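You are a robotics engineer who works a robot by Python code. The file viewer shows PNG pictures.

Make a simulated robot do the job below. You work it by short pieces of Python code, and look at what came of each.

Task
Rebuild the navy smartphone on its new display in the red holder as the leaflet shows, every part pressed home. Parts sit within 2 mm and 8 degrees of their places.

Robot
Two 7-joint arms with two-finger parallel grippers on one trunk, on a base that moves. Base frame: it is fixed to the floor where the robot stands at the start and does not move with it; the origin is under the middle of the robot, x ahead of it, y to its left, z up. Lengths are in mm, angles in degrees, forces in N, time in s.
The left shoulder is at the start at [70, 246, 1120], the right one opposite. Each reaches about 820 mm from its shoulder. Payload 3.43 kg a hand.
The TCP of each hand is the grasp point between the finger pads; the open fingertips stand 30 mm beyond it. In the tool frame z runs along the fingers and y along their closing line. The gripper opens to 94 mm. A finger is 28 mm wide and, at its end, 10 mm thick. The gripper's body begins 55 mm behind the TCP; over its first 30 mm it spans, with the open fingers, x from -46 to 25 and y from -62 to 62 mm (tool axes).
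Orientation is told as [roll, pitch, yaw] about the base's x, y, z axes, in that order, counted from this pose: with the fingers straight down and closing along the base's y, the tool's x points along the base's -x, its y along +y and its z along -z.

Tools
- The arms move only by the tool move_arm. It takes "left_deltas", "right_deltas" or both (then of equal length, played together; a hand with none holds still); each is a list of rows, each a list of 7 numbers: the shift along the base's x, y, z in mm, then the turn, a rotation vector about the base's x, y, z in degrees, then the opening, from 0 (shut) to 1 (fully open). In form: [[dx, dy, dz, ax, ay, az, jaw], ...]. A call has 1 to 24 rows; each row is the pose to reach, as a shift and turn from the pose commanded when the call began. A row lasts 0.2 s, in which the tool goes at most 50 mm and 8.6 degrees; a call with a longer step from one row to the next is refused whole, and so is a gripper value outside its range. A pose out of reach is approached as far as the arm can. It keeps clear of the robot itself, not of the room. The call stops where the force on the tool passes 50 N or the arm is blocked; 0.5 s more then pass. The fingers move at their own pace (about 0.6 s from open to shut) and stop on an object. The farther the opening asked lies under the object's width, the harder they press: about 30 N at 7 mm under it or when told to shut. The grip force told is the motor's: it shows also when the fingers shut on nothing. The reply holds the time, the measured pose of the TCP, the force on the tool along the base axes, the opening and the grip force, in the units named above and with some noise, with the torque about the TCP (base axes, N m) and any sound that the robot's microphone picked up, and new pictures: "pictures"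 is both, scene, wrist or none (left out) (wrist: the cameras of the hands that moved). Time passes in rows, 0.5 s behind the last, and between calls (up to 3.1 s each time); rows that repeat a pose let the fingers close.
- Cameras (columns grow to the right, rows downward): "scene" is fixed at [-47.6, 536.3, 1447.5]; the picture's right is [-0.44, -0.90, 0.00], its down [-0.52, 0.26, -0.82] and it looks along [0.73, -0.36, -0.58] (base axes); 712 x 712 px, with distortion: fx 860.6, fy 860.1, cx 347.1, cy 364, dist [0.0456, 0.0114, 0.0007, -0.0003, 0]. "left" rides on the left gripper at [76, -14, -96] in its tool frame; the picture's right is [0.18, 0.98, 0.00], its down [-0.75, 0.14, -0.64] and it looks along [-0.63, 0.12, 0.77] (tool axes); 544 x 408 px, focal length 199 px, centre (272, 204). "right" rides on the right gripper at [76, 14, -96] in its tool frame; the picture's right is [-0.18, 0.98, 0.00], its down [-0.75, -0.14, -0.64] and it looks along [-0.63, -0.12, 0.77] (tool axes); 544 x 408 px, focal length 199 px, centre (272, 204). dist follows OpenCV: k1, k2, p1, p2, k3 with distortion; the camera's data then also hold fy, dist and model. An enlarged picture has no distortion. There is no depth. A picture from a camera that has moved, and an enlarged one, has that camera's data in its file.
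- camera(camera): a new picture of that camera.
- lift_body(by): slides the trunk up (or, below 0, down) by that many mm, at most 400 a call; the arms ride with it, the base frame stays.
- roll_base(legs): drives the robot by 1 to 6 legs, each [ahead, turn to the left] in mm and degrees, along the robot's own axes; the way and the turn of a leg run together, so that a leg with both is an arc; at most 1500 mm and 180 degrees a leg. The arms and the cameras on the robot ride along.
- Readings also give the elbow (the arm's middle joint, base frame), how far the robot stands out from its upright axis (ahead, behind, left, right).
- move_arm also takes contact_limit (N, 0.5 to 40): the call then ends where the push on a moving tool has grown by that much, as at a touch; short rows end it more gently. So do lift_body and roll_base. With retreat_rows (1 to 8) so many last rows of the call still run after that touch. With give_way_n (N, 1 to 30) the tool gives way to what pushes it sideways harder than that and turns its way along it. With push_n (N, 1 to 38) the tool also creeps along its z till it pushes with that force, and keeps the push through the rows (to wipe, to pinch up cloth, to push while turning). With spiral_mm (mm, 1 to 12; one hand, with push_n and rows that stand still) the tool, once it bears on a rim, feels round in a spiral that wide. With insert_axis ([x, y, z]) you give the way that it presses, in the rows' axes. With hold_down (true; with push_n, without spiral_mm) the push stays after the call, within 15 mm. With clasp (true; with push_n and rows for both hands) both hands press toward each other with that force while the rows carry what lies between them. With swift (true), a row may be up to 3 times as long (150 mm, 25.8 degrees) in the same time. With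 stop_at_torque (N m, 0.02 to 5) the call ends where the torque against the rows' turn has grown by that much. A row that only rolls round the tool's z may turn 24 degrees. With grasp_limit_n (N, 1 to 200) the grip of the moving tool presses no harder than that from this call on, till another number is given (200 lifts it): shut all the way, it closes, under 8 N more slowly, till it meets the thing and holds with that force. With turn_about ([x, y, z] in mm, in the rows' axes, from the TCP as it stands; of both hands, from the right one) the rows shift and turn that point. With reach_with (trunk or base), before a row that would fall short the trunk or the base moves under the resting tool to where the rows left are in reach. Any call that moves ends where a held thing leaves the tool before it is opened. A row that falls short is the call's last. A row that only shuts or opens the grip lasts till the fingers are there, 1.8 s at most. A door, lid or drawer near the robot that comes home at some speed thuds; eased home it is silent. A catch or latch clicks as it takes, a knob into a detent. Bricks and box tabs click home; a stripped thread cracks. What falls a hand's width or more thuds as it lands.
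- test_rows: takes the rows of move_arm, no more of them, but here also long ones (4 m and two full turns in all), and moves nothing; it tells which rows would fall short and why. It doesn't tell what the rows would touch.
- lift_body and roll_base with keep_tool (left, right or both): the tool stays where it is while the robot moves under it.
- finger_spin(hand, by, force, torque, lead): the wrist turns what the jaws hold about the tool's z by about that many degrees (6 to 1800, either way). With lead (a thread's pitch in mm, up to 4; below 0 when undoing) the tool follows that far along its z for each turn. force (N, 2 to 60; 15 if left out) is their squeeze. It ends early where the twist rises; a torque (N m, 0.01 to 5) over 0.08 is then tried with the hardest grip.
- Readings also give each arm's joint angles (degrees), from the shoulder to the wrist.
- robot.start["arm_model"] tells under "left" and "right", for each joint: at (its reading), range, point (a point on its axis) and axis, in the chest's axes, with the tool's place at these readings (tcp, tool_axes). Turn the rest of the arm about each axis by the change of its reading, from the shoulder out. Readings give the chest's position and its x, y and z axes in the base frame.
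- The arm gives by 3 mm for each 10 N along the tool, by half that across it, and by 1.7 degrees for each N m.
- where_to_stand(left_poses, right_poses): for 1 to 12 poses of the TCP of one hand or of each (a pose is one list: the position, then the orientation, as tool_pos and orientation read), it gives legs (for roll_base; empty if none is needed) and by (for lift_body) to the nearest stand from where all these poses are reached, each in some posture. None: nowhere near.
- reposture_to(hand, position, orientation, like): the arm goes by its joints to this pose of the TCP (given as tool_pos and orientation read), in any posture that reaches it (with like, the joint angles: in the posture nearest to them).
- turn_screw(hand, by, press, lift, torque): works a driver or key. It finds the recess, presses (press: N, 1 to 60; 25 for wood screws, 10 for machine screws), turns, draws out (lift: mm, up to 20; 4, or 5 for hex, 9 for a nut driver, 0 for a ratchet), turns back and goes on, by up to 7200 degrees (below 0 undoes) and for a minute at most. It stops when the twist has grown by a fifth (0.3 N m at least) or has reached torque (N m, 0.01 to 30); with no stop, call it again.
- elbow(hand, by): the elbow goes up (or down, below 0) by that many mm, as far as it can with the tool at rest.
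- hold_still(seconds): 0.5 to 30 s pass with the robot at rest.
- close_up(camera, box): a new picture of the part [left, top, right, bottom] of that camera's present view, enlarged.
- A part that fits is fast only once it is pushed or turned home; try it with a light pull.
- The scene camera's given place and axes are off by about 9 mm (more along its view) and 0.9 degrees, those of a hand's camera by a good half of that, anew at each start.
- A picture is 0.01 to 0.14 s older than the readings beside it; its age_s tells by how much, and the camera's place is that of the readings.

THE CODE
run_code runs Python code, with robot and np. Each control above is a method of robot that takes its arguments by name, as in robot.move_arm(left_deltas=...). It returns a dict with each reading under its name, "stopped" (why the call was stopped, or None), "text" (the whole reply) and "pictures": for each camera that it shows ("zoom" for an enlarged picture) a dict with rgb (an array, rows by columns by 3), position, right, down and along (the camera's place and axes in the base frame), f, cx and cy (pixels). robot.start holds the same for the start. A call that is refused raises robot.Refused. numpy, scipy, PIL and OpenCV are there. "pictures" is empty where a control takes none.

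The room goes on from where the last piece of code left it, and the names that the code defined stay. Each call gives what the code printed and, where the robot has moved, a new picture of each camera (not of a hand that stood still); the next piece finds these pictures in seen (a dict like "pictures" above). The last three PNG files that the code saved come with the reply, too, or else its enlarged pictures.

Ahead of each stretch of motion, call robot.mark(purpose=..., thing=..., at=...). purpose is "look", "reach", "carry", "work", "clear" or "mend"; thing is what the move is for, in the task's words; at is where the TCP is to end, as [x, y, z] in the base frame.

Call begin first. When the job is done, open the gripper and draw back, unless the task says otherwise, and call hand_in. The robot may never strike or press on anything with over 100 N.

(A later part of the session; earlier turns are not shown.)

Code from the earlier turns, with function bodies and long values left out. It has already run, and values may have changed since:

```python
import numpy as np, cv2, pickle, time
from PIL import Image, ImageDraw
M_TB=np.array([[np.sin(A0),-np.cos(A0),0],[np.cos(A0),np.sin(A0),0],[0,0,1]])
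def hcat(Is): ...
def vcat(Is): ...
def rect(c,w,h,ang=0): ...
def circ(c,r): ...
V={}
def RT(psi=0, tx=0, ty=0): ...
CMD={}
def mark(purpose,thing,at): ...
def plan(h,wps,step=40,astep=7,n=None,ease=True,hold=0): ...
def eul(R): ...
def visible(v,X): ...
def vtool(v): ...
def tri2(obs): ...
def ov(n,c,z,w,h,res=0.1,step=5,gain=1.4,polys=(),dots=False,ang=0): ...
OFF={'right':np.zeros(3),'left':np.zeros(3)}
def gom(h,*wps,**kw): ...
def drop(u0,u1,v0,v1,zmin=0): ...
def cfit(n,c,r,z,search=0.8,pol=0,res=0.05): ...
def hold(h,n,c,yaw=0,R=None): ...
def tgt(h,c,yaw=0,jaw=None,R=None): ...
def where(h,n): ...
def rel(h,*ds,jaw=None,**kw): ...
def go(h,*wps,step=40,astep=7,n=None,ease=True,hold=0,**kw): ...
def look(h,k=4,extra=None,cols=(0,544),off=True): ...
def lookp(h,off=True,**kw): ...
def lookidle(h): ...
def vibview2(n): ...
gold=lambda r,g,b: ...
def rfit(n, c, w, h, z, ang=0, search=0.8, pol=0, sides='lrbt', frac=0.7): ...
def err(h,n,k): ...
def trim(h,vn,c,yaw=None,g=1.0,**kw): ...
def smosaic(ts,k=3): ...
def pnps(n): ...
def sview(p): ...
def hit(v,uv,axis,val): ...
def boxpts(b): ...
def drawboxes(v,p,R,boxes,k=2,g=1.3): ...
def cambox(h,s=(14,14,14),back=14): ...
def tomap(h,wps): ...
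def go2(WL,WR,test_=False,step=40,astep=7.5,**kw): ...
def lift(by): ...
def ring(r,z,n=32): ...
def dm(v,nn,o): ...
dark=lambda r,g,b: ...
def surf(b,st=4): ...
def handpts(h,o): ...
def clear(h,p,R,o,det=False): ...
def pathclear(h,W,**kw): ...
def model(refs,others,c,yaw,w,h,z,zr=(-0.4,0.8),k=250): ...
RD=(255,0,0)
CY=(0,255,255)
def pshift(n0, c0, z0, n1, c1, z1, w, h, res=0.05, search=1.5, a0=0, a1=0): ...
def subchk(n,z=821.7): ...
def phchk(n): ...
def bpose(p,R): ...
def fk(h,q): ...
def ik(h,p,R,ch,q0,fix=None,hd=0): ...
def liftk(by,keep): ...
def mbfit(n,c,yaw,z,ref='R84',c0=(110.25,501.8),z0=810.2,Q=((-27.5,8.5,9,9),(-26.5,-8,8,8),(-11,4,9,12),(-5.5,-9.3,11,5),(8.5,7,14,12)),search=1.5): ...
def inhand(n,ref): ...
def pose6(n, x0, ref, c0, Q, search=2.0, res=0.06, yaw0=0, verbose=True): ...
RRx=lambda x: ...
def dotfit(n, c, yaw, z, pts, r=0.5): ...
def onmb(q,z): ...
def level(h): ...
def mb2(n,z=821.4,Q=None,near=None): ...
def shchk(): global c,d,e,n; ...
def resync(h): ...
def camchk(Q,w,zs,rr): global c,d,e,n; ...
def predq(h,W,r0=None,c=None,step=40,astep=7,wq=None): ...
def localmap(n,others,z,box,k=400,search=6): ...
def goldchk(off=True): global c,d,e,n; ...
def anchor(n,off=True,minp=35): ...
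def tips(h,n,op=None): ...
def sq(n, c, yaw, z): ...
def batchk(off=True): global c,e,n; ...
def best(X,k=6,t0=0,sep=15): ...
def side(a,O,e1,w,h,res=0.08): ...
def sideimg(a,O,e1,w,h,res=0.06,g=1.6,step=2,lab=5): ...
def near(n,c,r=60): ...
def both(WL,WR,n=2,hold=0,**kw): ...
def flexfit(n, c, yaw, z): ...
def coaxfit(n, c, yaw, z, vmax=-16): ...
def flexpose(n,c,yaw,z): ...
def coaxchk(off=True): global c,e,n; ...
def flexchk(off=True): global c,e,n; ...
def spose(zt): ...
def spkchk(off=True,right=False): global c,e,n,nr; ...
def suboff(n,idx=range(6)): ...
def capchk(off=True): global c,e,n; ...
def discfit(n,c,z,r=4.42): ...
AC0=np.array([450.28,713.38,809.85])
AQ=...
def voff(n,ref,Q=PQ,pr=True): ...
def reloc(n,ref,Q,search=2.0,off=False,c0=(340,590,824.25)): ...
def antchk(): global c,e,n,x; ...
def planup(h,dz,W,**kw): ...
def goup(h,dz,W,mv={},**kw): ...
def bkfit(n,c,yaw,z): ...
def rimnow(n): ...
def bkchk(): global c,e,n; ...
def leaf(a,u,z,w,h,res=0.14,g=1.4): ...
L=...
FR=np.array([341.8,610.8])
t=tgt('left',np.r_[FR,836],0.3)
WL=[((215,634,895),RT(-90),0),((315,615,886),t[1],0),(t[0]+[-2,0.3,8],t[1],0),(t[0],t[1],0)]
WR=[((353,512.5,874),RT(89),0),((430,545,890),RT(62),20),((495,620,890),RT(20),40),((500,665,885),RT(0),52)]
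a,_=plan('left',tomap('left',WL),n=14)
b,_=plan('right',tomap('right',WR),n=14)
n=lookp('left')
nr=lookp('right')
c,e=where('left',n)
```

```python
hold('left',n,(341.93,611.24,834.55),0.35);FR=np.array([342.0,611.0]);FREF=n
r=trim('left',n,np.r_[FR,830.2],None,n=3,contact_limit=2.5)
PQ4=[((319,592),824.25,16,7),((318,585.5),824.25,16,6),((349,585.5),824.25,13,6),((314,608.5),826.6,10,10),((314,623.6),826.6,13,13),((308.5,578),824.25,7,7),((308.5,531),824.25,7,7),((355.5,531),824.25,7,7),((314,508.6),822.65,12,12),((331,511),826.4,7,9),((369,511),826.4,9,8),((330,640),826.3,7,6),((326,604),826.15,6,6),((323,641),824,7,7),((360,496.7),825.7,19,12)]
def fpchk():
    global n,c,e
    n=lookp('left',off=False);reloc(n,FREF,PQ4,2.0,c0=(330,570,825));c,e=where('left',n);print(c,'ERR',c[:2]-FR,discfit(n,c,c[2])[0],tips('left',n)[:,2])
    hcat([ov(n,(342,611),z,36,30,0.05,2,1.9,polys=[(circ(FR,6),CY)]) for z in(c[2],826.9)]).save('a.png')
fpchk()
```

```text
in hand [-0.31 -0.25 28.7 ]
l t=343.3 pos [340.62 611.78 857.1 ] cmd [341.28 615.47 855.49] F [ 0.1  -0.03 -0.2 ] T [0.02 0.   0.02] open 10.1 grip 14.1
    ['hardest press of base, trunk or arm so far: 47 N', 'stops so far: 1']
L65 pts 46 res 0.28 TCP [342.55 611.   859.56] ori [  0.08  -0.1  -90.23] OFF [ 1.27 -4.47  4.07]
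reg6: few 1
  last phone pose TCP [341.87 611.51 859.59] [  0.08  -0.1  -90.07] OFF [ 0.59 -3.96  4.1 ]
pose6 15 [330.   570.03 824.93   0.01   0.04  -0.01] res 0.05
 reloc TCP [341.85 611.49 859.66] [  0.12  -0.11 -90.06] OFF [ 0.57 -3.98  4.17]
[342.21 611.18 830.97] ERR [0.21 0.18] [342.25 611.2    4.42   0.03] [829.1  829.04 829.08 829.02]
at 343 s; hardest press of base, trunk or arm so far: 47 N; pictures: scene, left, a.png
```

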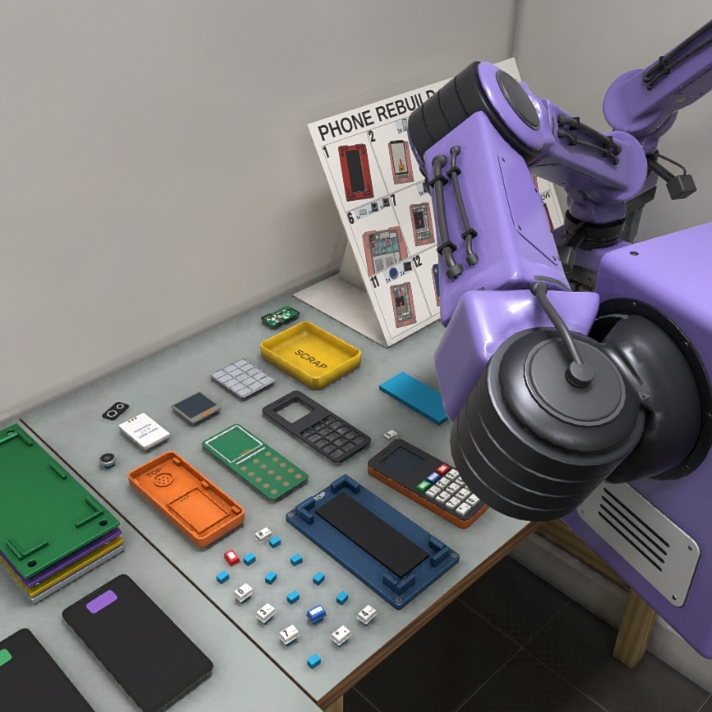

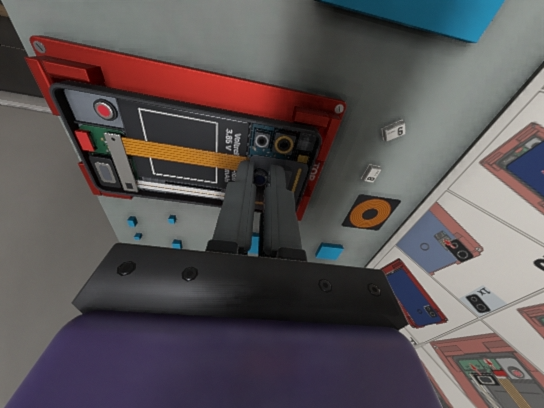

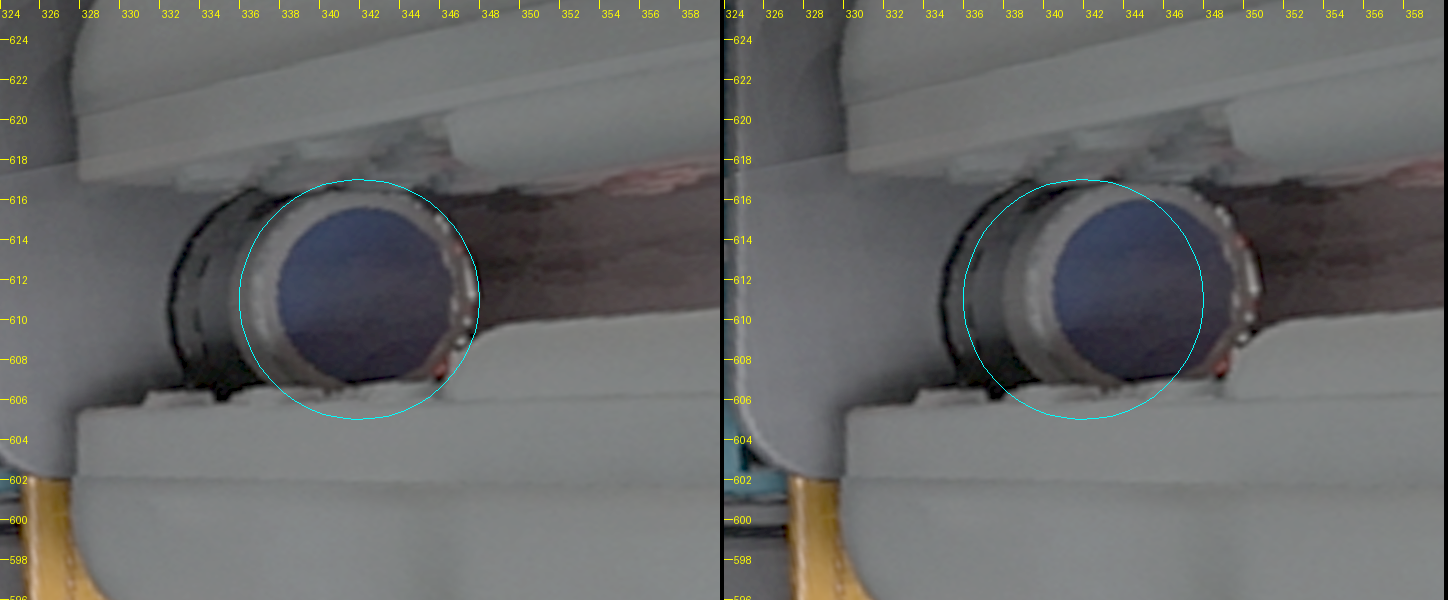

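```python
r=rel('left',(-0.05,-0.1,-1.7),n=2,contact_limit=2.5)
fpchk()
```

```text
l t=344.0 pos [340.43 611.85 856.  ] cmd [341.23 615.37 853.79] F [-0.09 -0.29  1.  ] T [ 0.02  0.02 -0.01] open 10.1 grip 13.2
    ['hardest press of base, trunk or arm so far: 47 N', 'stops so far: 1']
L66 pts 44 res 0.32 TCP [342.25 610.44 858.58] ori [  0.12  -0.07 -90.17] OFF [ 1.02 -4.93  4.79]
reg6: few 1
  last phone pose TCP [341.58 610.95 858.61] [  0.12  -0.07 -90.01] OFF [ 0.35 -4.42  4.82]
pose6 15 [330.07 570.05 824.95  -0.03   0.05   0.03] res 0.03
 reloc TCP [341.5  610.88 858.69] [  0.16  -0.04 -90.04] OFF [ 0.27 -4.49  4.9 ]
[341.88 610.6  829.99] ERR [-0.12 -0.4 ] [341.92 610.62   4.43   0.04] [828.13 828.05 828.13 828.05]
at 344 s; hardest press of base, trunk or arm so far: 47 N; pictures: scene, a.png
```

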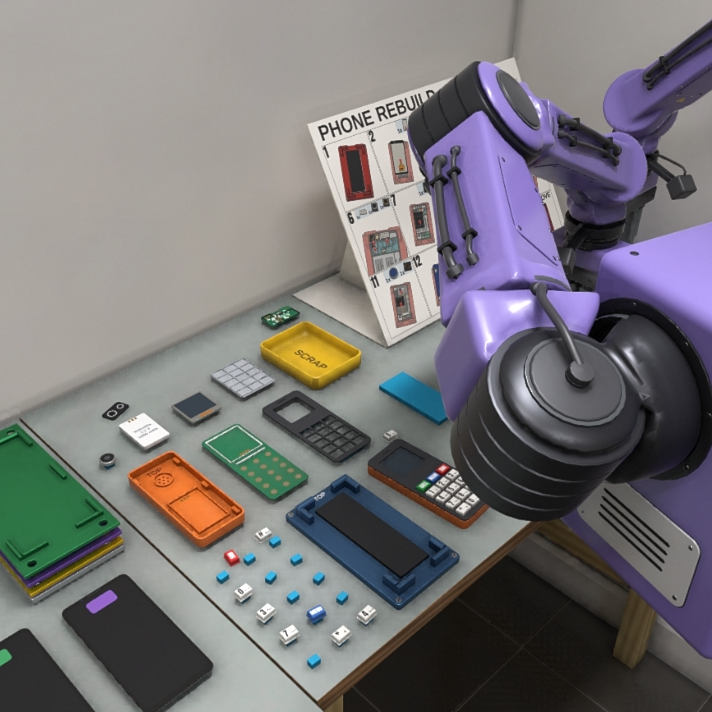

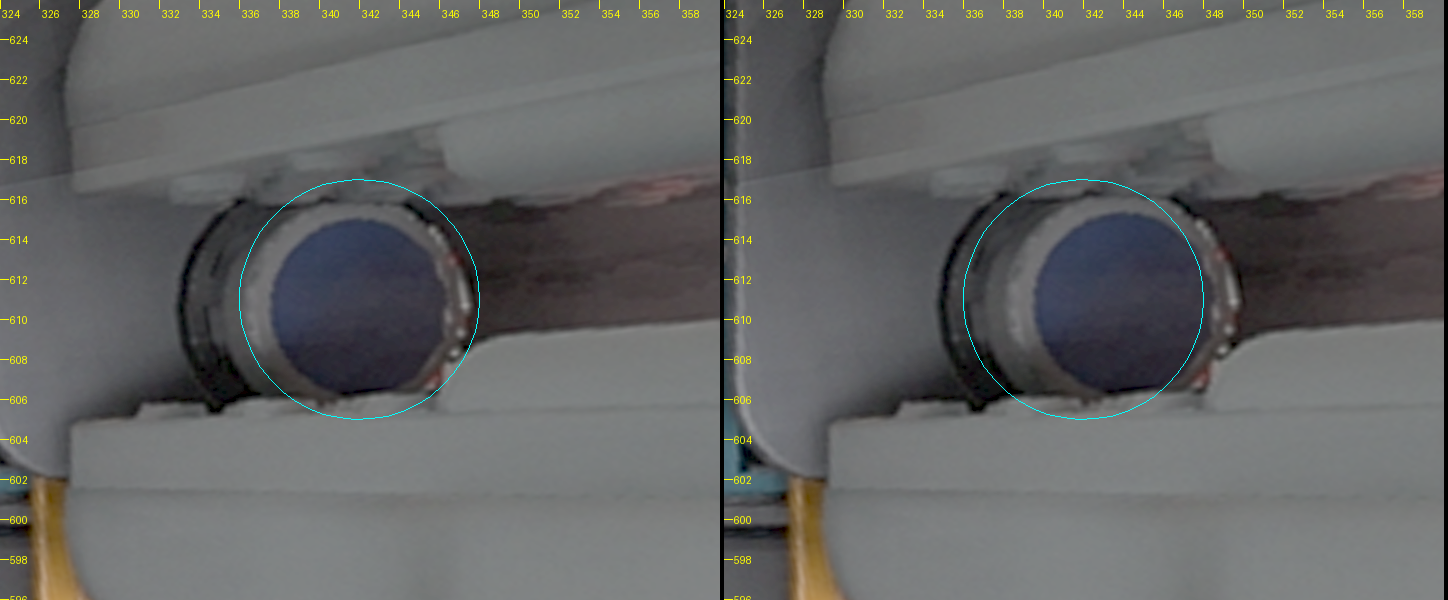

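```python
r=rel('left',(0.05,0.3,0.2),n=1)
fpchk()
```

```text
l t=344.3 pos [340.37 611.97 855.5 ] cmd [341.28 615.67 853.99] F [-0.22 -0.03  1.1 ] T [0.05 0.   0.03] open 10.1 grip 14.2
    ['heard: snap', 'hardest press of base, trunk or arm so far: 47 N', 'stops so far: 1']
L67 pts 46 res 0.32 TCP [342.26 610.57 857.99] ori [  0.08  -0.1  -90.19] OFF [ 0.98 -5.1   4.  ]
reg6: few 1
  last phone pose TCP [341.59 611.08 858.02] [  0.08  -0.1  -90.03] OFF [ 0.31 -4.59  4.03]
pose6 15 [330.08 570.04 824.97  -0.05   0.04   0.01] res 0.03
 reloc TCP [341.49 611.01 858.1 ] [  0.12  -0.05 -90.04] OFF [ 0.21 -4.66  4.11]
[341.85 610.73 829.4 ] ERR [-0.15 -0.27] [341.87 610.74   4.42   0.04] [827.53 827.47 827.52 827.46]
at 344 s; hardest press of base, trunk or arm so far: 47 N; pictures: scene, a.png
```

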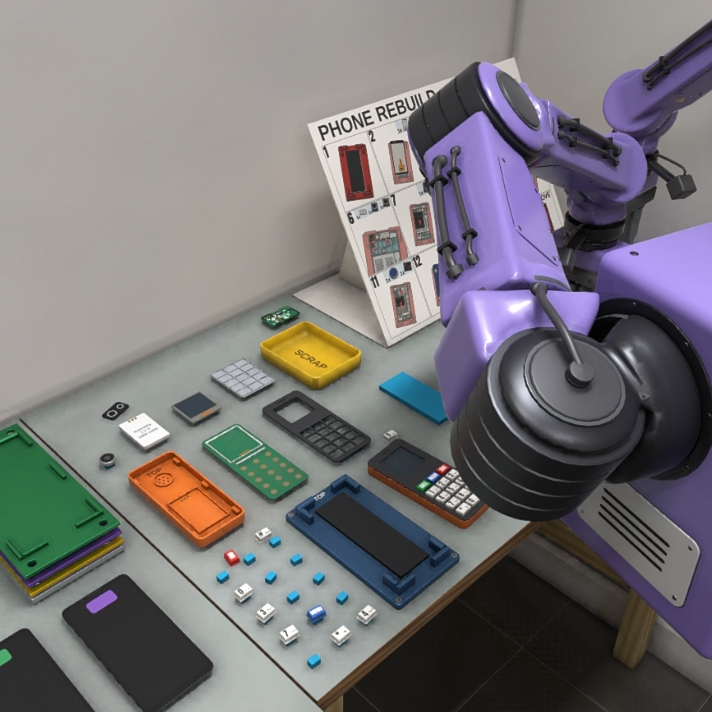

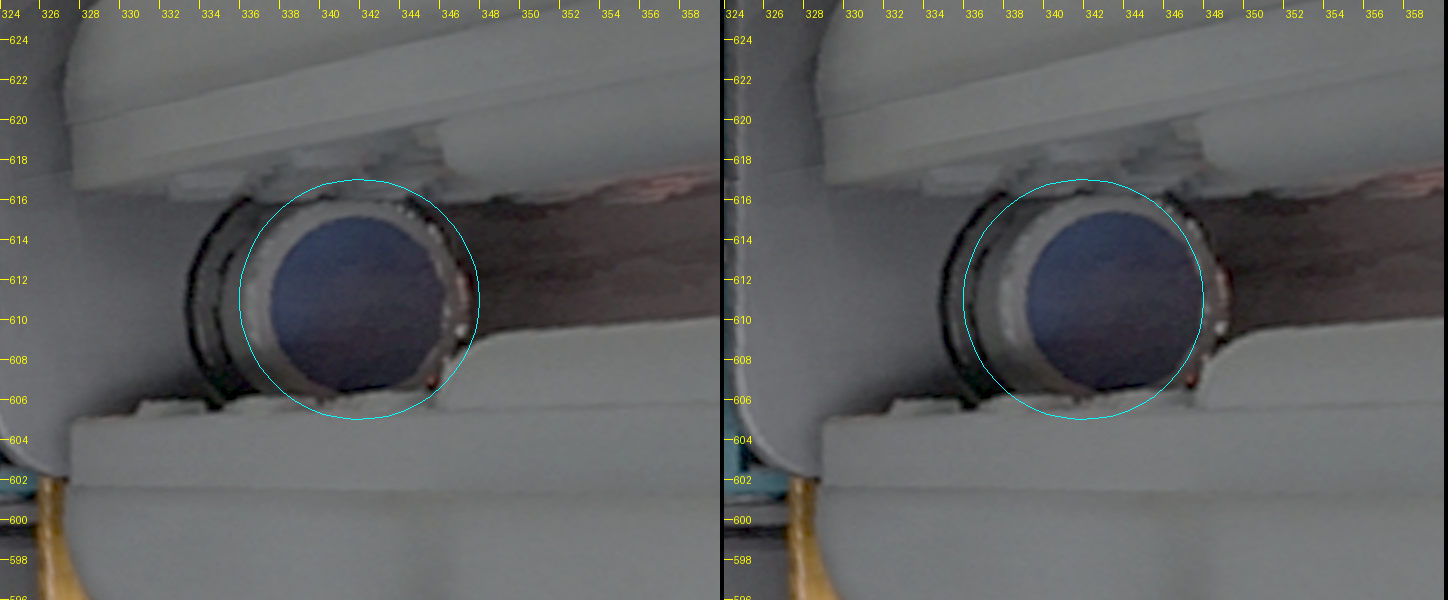

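```python
mark('clear','fingerprint disc',(341.5,611,858))
r=rel('left',(0,0,0),jaw=16,n=1,hold=1,grasp_limit_n=200)
n=lookp('left',off=False);reloc(n,FREF,PQ4,2.0,c0=(330,570,825));nr=lookp('right',off=False)
print(cfit(n,FR,4.42,829.3,0.9),cfit(nr,FR-[0.5,0.4],4.42,829.3,0.9))
hcat([ov(a,(342,611),829.3,36,30,0.05,2,1.9,polys=[(circ(FR,6),CY)]) for a in(n,nr)]).save('a.png')
for a in('L53','L51','L4','L5'):
    b=cfit(a,(-169.1,905.2),5.7,804,0.7,pol=-1);s=cfit(a,(-154.8,910.5),4.1,804,0.7,pol=-1);print(a,b,s,np.degrees(np.arctan2(*(s-b)[1::-1])),np.linalg.norm((s-b)[:2]))
print(tri2([(a,np.r_[cfit(a,(-169.1,905.2),5.7,804,0.7,pol=-1)[:2],804]) for a in('L53','L51','L4','L5','L2')]))
print(rfit('L4',(-162.6,907.3),31,19,804,20.3,1.0),rfit('L53',(-162.6,907.3),31,19,804,20.3,1.0))
```

```text
l t=345.1 pos [339.8  611.53 854.8 ] cmd [341.28 615.67 853.99] F [ 0.04 -0.54  0.4 ] T [ 0.02 -0.02 -0.02] open 16.1 grip 0.1
    ['hardest press of base, trunk or arm so far: 47 N', 'stops so far: 1']
L68 pts 45 res 0.33 TCP [342.39 610.51 857.77] ori [  0.06  -0.07 -90.23] OFF [ 1.11 -5.16  3.78]
reg6: few 1
  last phone pose TCP [341.72 611.02 857.8 ] [  0.06  -0.07 -90.07] OFF [ 0.44 -4.65  3.81]
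pose6 15 [330.03 570.01 824.98  -0.01   0.03  -0.02] res 0.04
 reloc TCP [341.66 611.   857.83] [  0.09  -0.06 -90.05] OFF [ 0.38 -4.67  3.84]
R169 pts 44 res 0.43 TCP [500.49 664.11 885.62] ori [ 0.49 -0.5   0.11] OFF [ 2.69 -3.89  3.62]
reg6: few 0
  last phone pose TCP [499.67 665.05 885.65] [ 0.49 -0.5   0.27] OFF [ 1.87 -2.95  3.65]
[341.72 610.79   4.41   0.02] [341.64 610.52   4.45   0.03]
L53 [-169.14  905.22    5.64    0.  ] [-154.85  910.51    4.04    0.  ] 20.29733268724086 15.237786652834801
L51 [-168.88  905.23    5.62    0.  ] [-154.63  910.52    4.04    0.  ] 20.37604708245115 15.202033189263807
L4 [-168.82  905.12    5.63    0.01] [-154.59  910.4     4.04    0.01] 20.37473057627977 15.189189075982659
L5 [-168.82  905.12    5.64    0.  ] [-154.58  910.42    4.05    0.01] 20.4038468841826 15.2010622995343
(array([-168.92,  904.97,  804.61]), array([0.16, 0.09, 0.01, 0.02, 0.04]))
[-162.86  907.16   31.99   19.04   20.34] [-162.97  907.11   31.89   19.31   20.37]
at 345 s; hardest press of base, trunk or arm so far: 47 N; pictures: scene, left, a.png
```

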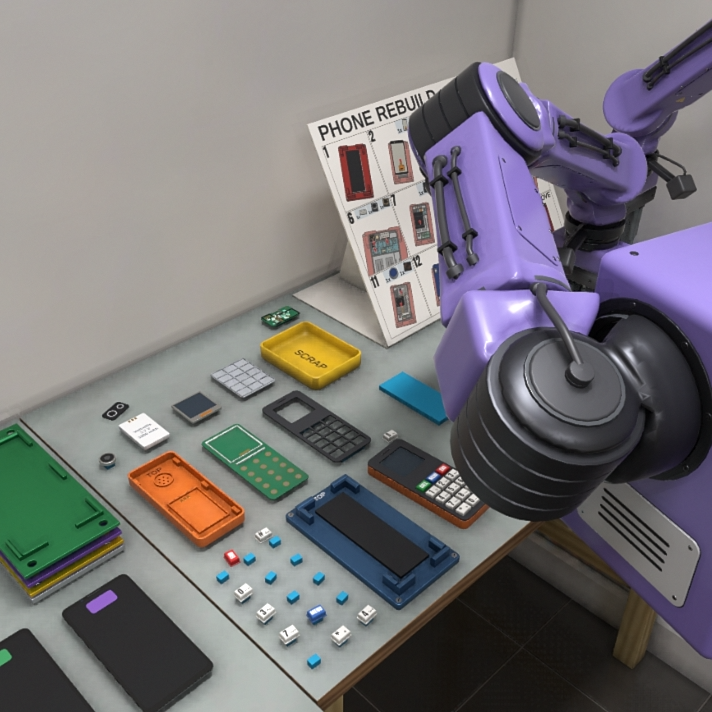

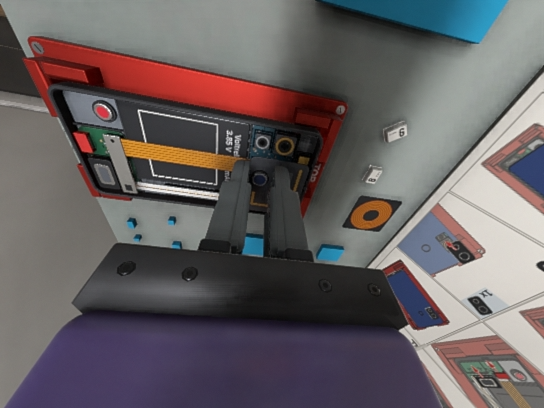

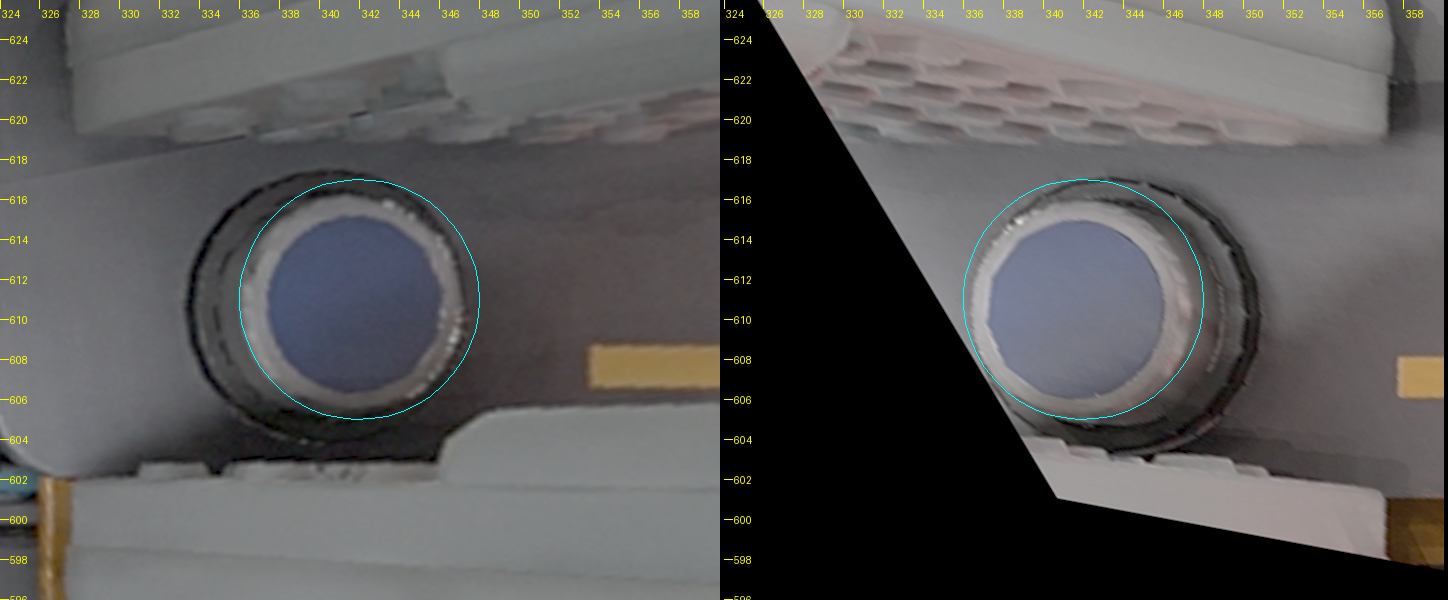

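```python
GL=np.array([-162.9,907.1]);CO=np.array([382.5,733.15])
OFF['left']=np.array([1.5,-4.4,4.5]);OFF['right']=np.array([2.5,-3.8,2.6])
WL=[((340,611.5,876),RT(-90),17),((250,645,910),RT(-88),20),((40,775,918),RT(-80),25),((-135,890,890),RT(-71),25),((-162,906.5,858),RT(-69.65),25),((GL[0],GL[1],844),RT(-69.65),25)]
WR=[((480,678,884),RT(0),52),((400,724,868),RT(0.3),52),((CO[0],CO[1],844),RT(0.3),52)]
a,_=plan('left',tomap('left',WL),n=18);b,_=plan('right',tomap('right',WR),n=18)
print([round(float(np.linalg.norm((CMD['left']['p']+M_TB@np.array(x[:3])-CMD['right']['p']-M_TB@np.array(y[:3]))[:2]))) for x,y in zip(a,b)][:6]);print(np.round(a[:2],1))
print(min(pathclear('left',WL)),clear('right',np.r_[CO,834],RT(0),52,True))
go2(WL,WR,test_=True)
```

```text
[167, 184, 210, 235, 257, 280]
[[-1.1  7.2 23.9  0.1 -0.1  0.3  0.2]
 [-0.9 33.1 38.1  0.1 -0.1  0.9  0.2]]
17.2 {'tips': (np.float64(240.5), np.float64(23.4), np.float64(230.8)), 'fing': (np.float64(235.5), np.float64(35.7), np.float64(230.8)), 'body': (np.float64(228.5), np.float64(57.5), np.float64(219.8)), 'block': (np.float64(261.5), np.float64(41.0), np.float64(198.9)), 'ring': (np.float64(238.5), np.float64(70.6), np.float64(207.0)), 'wrist': (np.float64(227.6), np.float64(98.6), np.float64(196.1)), 'cam': (np.float64(275.9), np.float64(158.3), np.float64(308.7))}
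19 every row is in reach
at 345 s; hardest press of base, trunk or arm so far: 47 N; pictures: scene
```

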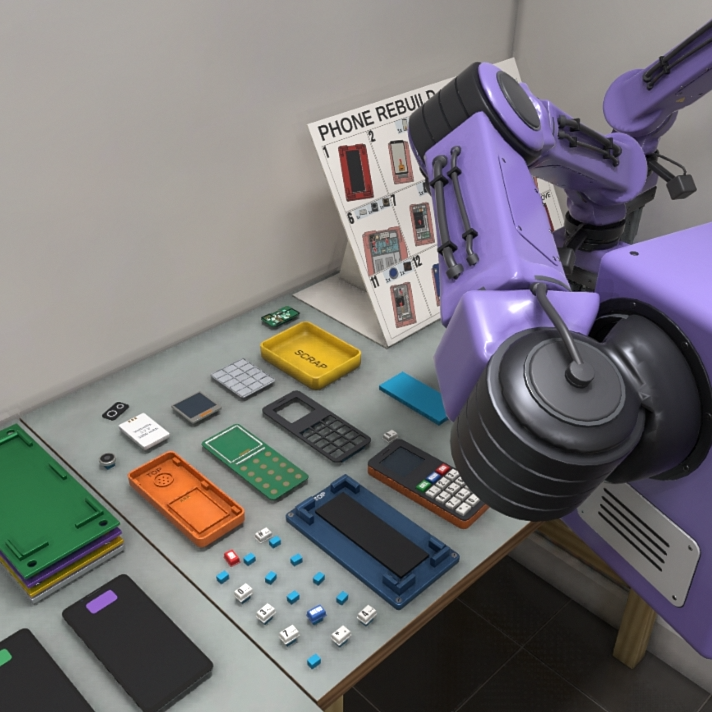

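```python
import inspect
mark('reach','coil and camera glass',(382.5,733.15,844))
r=go2(WL,WR)
print(r['text'][:1500] if isinstance(r,dict) else r)
```

```text
l t=349.5 pos [-165.39  907.42  841.7 ] cmd [-164.4  911.5  839.5] F [ 0.52 -1.32  0.6 ] T [-0.01  0.    0.02] open 25.0 grip 0.1
    ['hardest press of base, trunk or arm so far: 47 N', 'stops so far: 1']
r t=349.5 pos [381.08 735.33 841.5 ] cmd [380.   736.95 841.4 ] F [-0.53 -0.67 -0.7 ] T [ 0.02 -0.01  0.02] open 52.4 grip 0.1
    ['hardest press of base, trunk or arm so far: 47 N', 'stops so far: 1']
time_s: 349.5
left_tool_pos: [811.9, 437.7, 841.7]
left_orientation: [-0.2, 0.3, -52.2]
left_contact_force: [-1.1, -0.9, 0.6]
left_ft_torque: [0.0, 0.01, 0.02]
left_opening: 25.0
left_grip_force: 0.1
left_joint angles: [111.8, 43.8, 38.4, 66.0, -36.5, -78.2, -24.3]
left_elbow: [500.2, 444.8, 1158.8]
right_tool_pos: [817.1, -135.2, 841.5]
right_orientation: [0.1, -0.5, 18.2]
right_contact_force: [-0.8, 0.3, -0.7]
right_ft_torque: [0.0, -0.02, 0.02]
right_opening: 52.4
right_grip_force: 0.1
right_joint angles: [126.1, -3.2, 10.8, 80.1, 5.2, -53.8, 13.6]
right_elbow: [564.4, -213.9, 1237.0]
left joints allow a turn about the tool's z of: [160.0, -230.0]
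right joints allow a turn about the tool's z of: [110.0, -230.0]
trunk travel left (down, up): [-673.0, 167.0]
robot x, y, heading: [234.0, -2.4, 2.3]
stands out: [654.0, 272.0, 510.0, 309.0]
chest position: [233.3, -1.0, 1092.5]
chest axes: [[0.9992, 0.0404, 0.0], [-0.0404, 0.9992, 0.0001], [0.0, -0.0001, 1.0]]
hardest press of base, trunk or arm so far: 47 N
stops so far: 1
at 349 s; hardest press of base, trunk or arm so far: 47 N; pictures: scene, right, left
```

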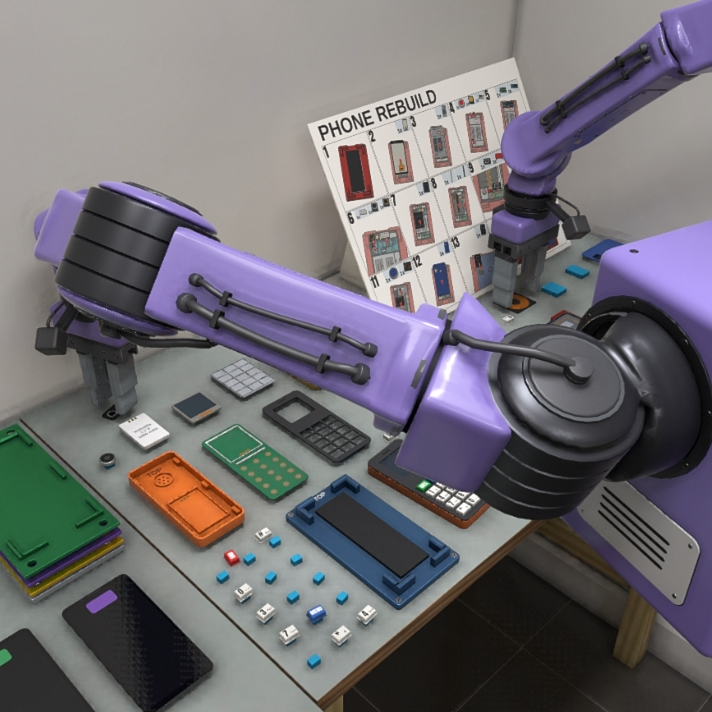

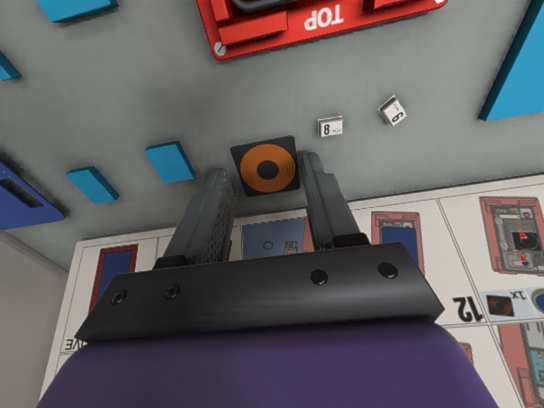

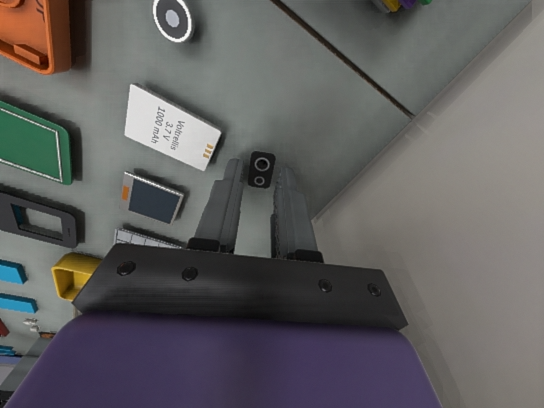

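```python
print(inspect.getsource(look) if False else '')
try:
    nR=look('right'); print(nR)
except Exception as e: print('errR',e)
try:
    nL=look('left',off=False); print(nL)
except Exception as e: print('errL',e)
print(OFF)
import os
print(os.getcwd())
```

```text
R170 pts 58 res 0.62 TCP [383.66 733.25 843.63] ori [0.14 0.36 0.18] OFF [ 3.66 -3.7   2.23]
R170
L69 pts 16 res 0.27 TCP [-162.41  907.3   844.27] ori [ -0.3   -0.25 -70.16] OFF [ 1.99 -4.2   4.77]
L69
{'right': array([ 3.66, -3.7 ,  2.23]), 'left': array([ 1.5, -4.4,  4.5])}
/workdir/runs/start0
at 349 s; hardest press of base, trunk or arm so far: 47 N; pictures: 3506_zoom.png, 3507_zoom.png, 3508_zoom.png
```

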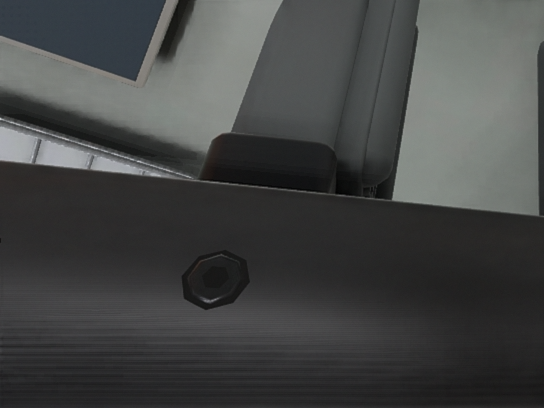

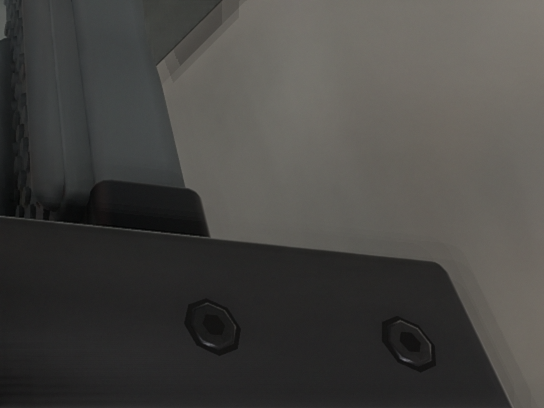

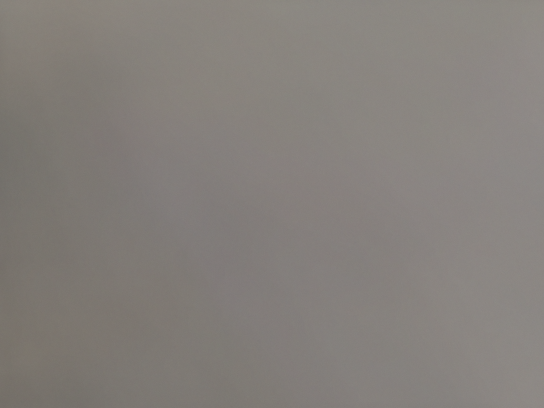

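```python
print(rfit('R170',(382.5,733.15),46,46,804.25,ang=0.3,search=1.5))
print(cfit('R170',(382.5,733.15),8.43,804.25,search=1.5))
print(tips('right','R170'))
print(cfit('L69',(-168.9,905.1),5.63,804.5,search=1.2,pol=-1))
print(cfit('L69',(-154.6,910.4),4.04,804.5,search=1.2,pol=-1))
print(rfit('L69',(-162.9,907.1),32,19,804.5,ang=20.35,search=1.2))
print(tips('left','L69'))
a=ov('R170',(382.5,733.15),804.25,80,70,res=0.1,polys=[(rect((382.5,733.15),46,46,0.3),RD)])
b=ov('L69',(-162.9,907.1),804.5,60,70,res=0.1,polys=[(rect((-162.9,907.1),32,19,20.35),RD)])
print(type(a))
im=hcat([a,b]) 
print(type(im))
(im if hasattr(im,'save') else Image.fromarray(im)).save('a.png')
```

```text
[382.51 732.5   45.55  45.89   0.33]
[382.52 732.86   8.4    0.  ]
[[409.62 747.41 812.9 ]
 [409.7  719.41 812.83]
 [357.22 747.24 813.23]
 [357.31 719.24 813.16]]
[-169.1   905.09    5.62    0.  ]
[-154.87  910.39    4.02    0.  ]
[-163.42  907.16   32.29   18.75   20.48]
[[-145.11  900.11  813.65]
 [-171.45  890.61  813.8 ]
 [-153.59  923.63  813.54]
 [-179.93  914.13  813.69]]
<class 'PIL.Image.Image'>
<class 'PIL.Image.Image'>
at 349 s; hardest press of base, trunk or arm so far: 47 N; pictures: a.png
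```

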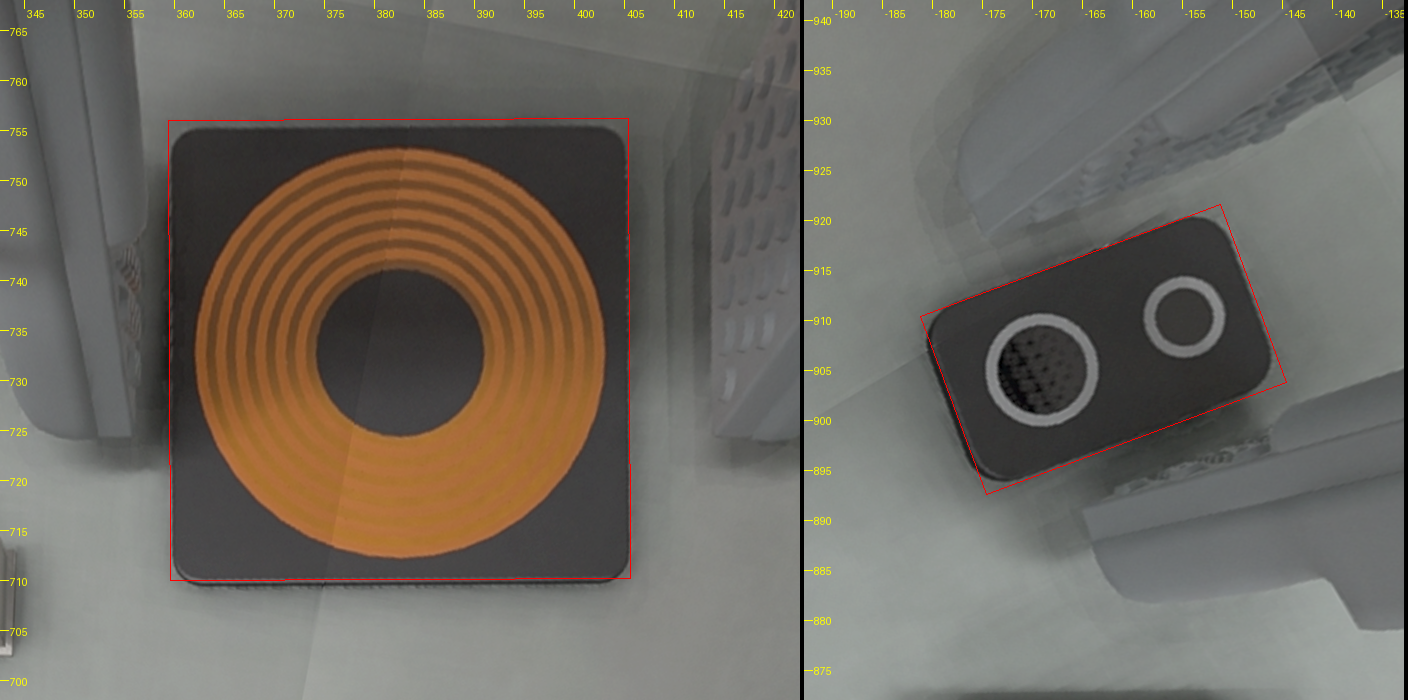

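```python
a=ov('L69',(-163.1,907.1),804.5,44,30,res=0.05,ang=20.4,gain=2.2)
b=ov('R170',(382.5,712),804.25,56,16,res=0.05,gain=2.0)
im=vcat([a,b]); im.save('a.png')
from PIL import Image
print(Image.open('lf2.png').size)
Image.open('lf2.png').save('b.png')
```

```text
(1300, 1400)
at 349 s; hardest press of base, trunk or arm so far: 47 N; pictures: a.png, b.png
```

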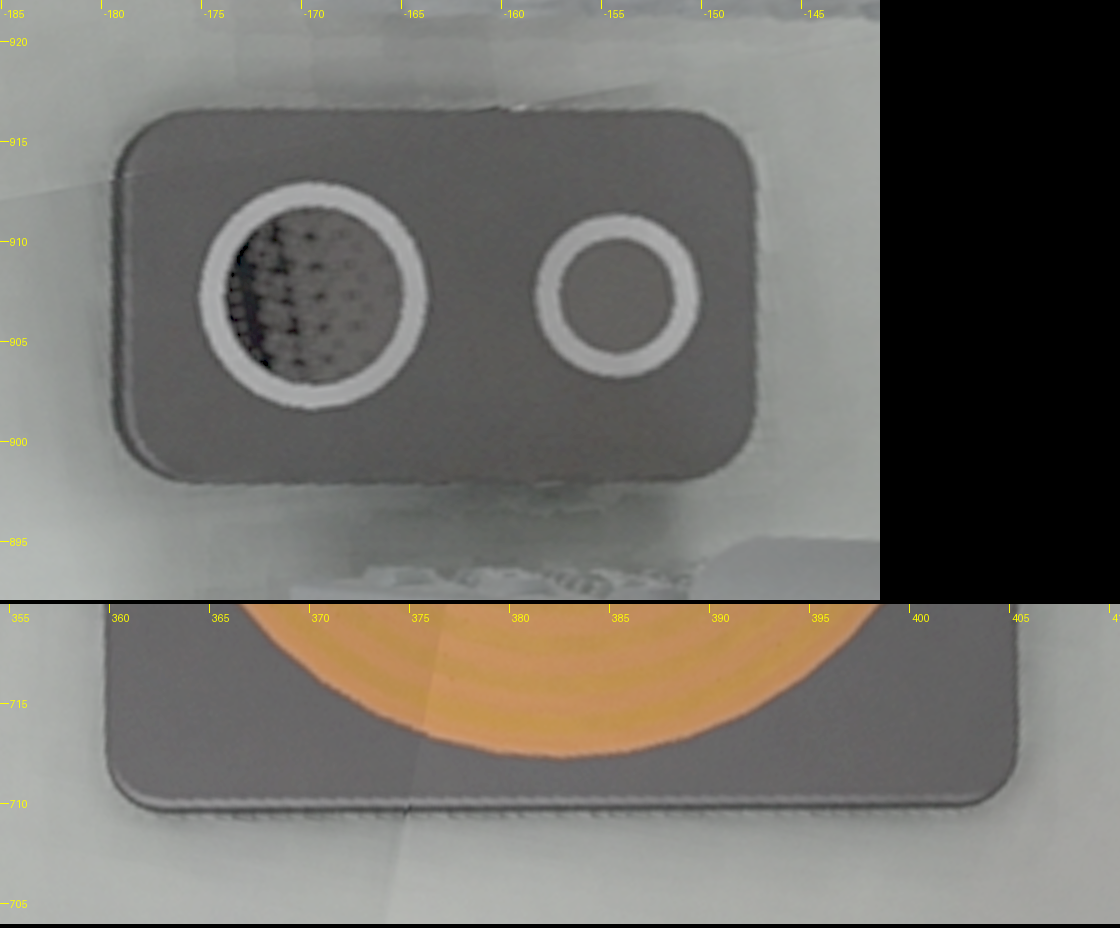

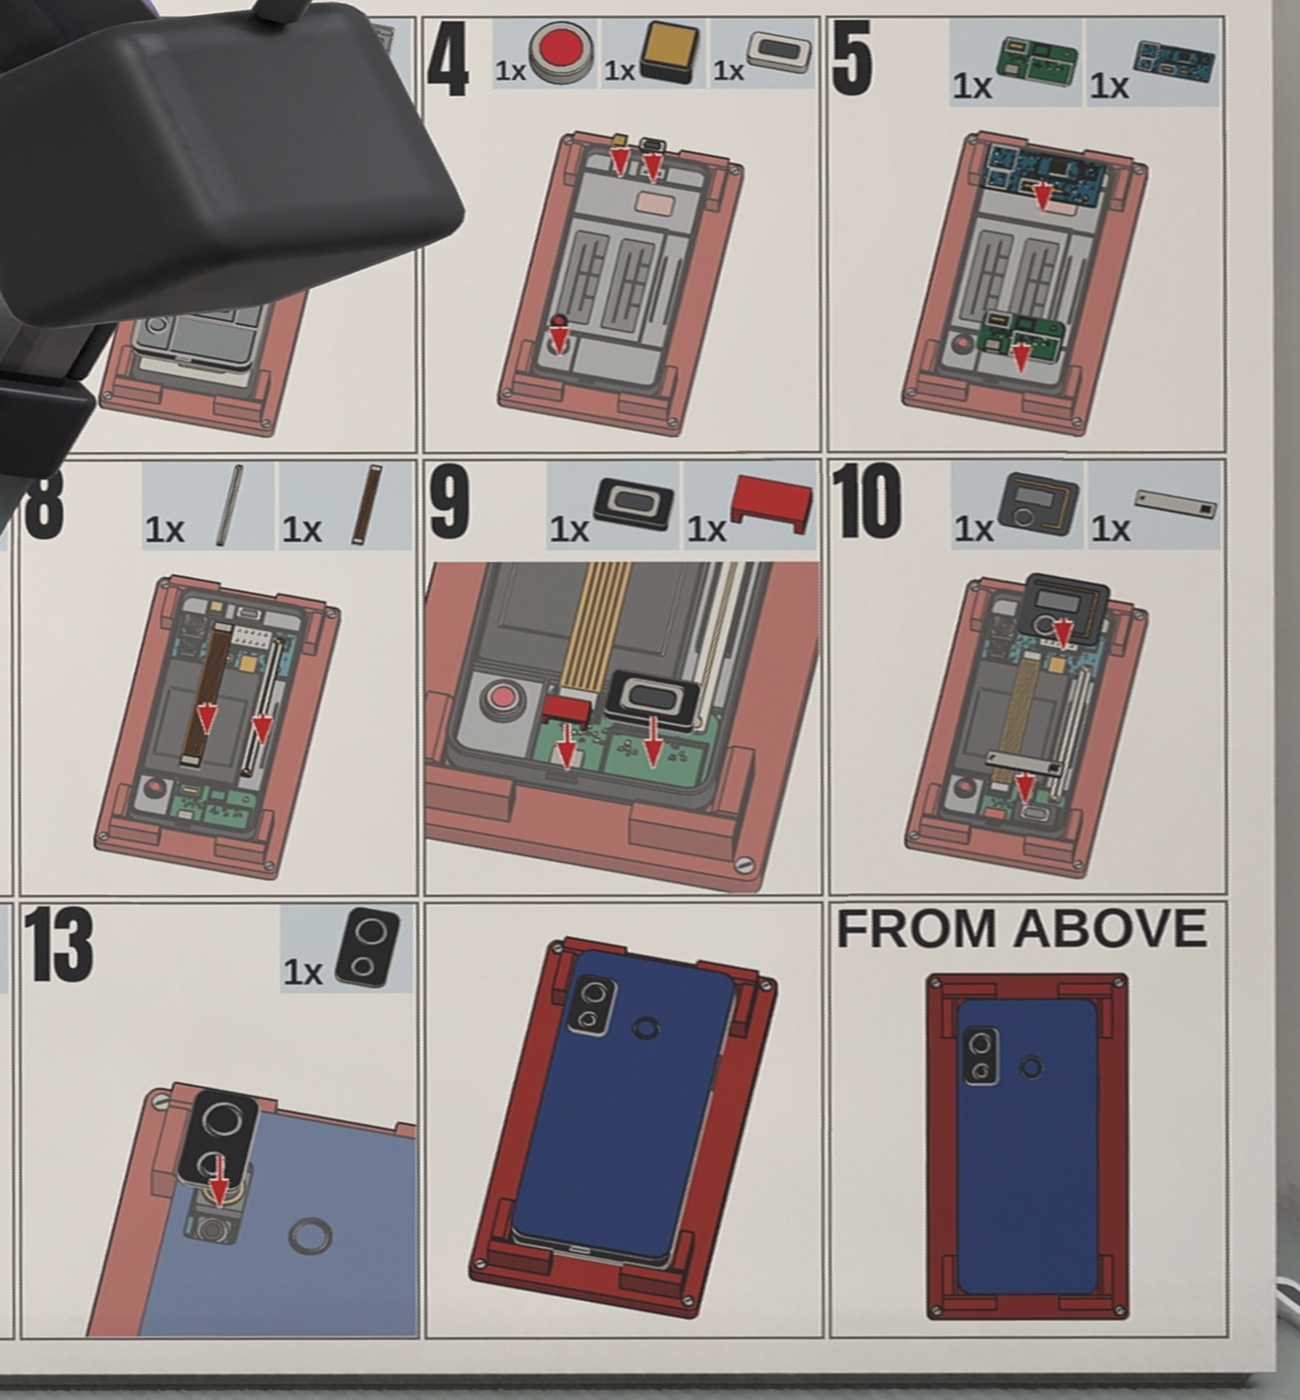

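```python
import dis
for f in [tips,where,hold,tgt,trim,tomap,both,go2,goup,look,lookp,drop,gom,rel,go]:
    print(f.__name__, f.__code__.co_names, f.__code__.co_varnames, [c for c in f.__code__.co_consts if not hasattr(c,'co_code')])
Image.new('RGB',(8,8)).save('a.png')
```

```text
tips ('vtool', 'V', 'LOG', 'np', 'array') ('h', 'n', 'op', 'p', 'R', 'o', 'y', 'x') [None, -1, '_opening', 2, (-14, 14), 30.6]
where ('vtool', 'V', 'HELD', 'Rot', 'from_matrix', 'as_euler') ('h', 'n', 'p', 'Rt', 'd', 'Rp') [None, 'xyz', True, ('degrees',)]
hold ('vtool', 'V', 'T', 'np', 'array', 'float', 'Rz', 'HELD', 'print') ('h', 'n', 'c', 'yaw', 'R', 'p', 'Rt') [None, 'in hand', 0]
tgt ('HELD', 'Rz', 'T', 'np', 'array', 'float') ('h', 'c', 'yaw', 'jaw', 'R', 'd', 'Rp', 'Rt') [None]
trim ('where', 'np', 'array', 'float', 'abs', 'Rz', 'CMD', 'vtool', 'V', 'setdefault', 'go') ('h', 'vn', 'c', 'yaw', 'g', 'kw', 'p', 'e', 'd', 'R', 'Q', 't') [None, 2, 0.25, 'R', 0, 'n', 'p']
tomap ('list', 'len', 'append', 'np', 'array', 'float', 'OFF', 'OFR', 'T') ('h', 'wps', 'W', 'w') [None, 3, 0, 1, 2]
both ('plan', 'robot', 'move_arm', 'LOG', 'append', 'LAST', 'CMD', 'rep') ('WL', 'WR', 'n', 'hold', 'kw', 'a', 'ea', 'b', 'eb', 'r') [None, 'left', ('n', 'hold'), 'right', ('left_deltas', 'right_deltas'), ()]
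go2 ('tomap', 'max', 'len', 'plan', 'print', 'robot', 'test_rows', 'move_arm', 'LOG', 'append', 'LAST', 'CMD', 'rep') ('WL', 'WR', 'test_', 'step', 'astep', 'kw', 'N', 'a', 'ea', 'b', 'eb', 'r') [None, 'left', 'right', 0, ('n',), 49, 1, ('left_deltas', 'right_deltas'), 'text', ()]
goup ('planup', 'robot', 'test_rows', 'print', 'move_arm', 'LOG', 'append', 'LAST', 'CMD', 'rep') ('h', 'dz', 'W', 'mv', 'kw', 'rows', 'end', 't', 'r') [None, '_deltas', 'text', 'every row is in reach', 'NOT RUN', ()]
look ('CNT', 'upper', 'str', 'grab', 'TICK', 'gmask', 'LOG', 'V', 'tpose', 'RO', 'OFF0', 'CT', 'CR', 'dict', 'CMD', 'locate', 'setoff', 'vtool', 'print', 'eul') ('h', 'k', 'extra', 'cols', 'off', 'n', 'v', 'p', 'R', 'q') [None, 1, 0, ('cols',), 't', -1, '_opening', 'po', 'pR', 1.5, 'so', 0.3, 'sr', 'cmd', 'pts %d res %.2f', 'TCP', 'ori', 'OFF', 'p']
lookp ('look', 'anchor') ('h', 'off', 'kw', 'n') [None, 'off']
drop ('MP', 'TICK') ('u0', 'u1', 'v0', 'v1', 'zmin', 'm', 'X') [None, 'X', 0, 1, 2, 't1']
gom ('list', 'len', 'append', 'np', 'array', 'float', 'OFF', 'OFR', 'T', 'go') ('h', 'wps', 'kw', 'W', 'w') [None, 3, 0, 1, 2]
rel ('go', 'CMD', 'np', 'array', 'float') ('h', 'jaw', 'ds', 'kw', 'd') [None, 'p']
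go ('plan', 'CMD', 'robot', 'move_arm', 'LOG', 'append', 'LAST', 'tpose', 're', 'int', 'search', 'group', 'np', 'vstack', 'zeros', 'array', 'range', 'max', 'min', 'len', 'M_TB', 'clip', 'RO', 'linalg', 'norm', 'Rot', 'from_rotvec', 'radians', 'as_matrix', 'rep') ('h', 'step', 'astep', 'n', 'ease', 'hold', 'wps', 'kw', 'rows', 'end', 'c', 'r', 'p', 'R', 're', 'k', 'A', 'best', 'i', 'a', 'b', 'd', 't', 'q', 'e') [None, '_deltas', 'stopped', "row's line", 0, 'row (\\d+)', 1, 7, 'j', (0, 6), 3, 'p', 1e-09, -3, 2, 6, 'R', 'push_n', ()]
at 349 s; hardest press of base, trunk or arm so far: 47 N; pictures: a.png
```

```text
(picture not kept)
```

```python
def toward(h,vn,p_des,R_des,jaw):
    p,R=vtool(V[vn])
    return (CMD[h]['p']+np.array(p_des,float)-p, R_des@R.T@CMD[h]['R'], jaw)
wr=toward('right','R170',(382.5,732.85,803.05+30.6),RT(0.33),52)
wl=toward('left','L69',(-162.97,907.31,803.2+30.6),RT(-69.6),25)
print(wr[0]-CMD['right']['p'],eul(wr[1]),wl[0]-CMD['left']['p'],eul(wl[1]))
mark('reach','coil and camera glass',(382.5,732.85,833.6))
r=both([wl],[wr],n=3,hold=1,contact_limit=5)
print(r['stopped'])
nR=look('right'); nL=look('left',off=False)
print(tips('right',nR)); print(tips('left',nL))
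a=ov(nR,(382.5,733.15),804.25,80,70,res=0.1,polys=[(rect((382.5,732.85),45.6,45.6,0.3),RD)])
b=ov(nL,(-162.9,907.1),804.5,60,70,res=0.1,polys=[(rect((-162.97,907.31),31.4,18.65,20.4),RD)])
hcat([a,b]).save('a.png')
```

```text
[-1.16 -0.4  -9.98] [-0.47 -0.22  0.4 ] [ -0.56   0.01 -10.47] [  0.44   0.05 -69.39]
l t=350.5 pos [-165.86  907.57  830.1 ] cmd [-164.96  911.51  829.03] F [-0.41  0.03 -0.5 ] T [0.   0.01 0.02] open 25.0 grip 0.1
    ['hardest press of base, trunk or arm so far: 47 N', 'stops so far: 1']
r t=350.5 pos [380.8  735.42 831.9 ] cmd [378.84 736.55 831.42] F [ 0.32 -0.95  0.2 ] T [ 0.01  0.03 -0.01] open 52.4 grip 0.0
    ['hardest press of base, trunk or arm so far: 47 N', 'stops so far: 1']
None
R171 pts 55 res 0.76 TCP [382.22 733.52 834.55] ori [-0.23  0.    0.18] OFF [ 3.38 -3.03  3.13]
L70 pts 13 res 0.66 TCP [-162.18  907.45  831.56] ori [  0.98  -0.28 -69.67] OFF [ 2.78 -4.06  2.53]
[[408.38 747.47 803.89]
 [408.46 719.47 804.01]
 [355.98 747.31 803.9 ]
 [356.07 719.31 804.01]]
[[-144.17  900.63  801.27]
 [-170.42  890.9   800.79]
 [-152.85  924.08  801.14]
 [-179.1   914.35  800.67]]
at 350 s; hardest press of base, trunk or arm so far: 47 N; pictures: scene, right, left, a.png
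```

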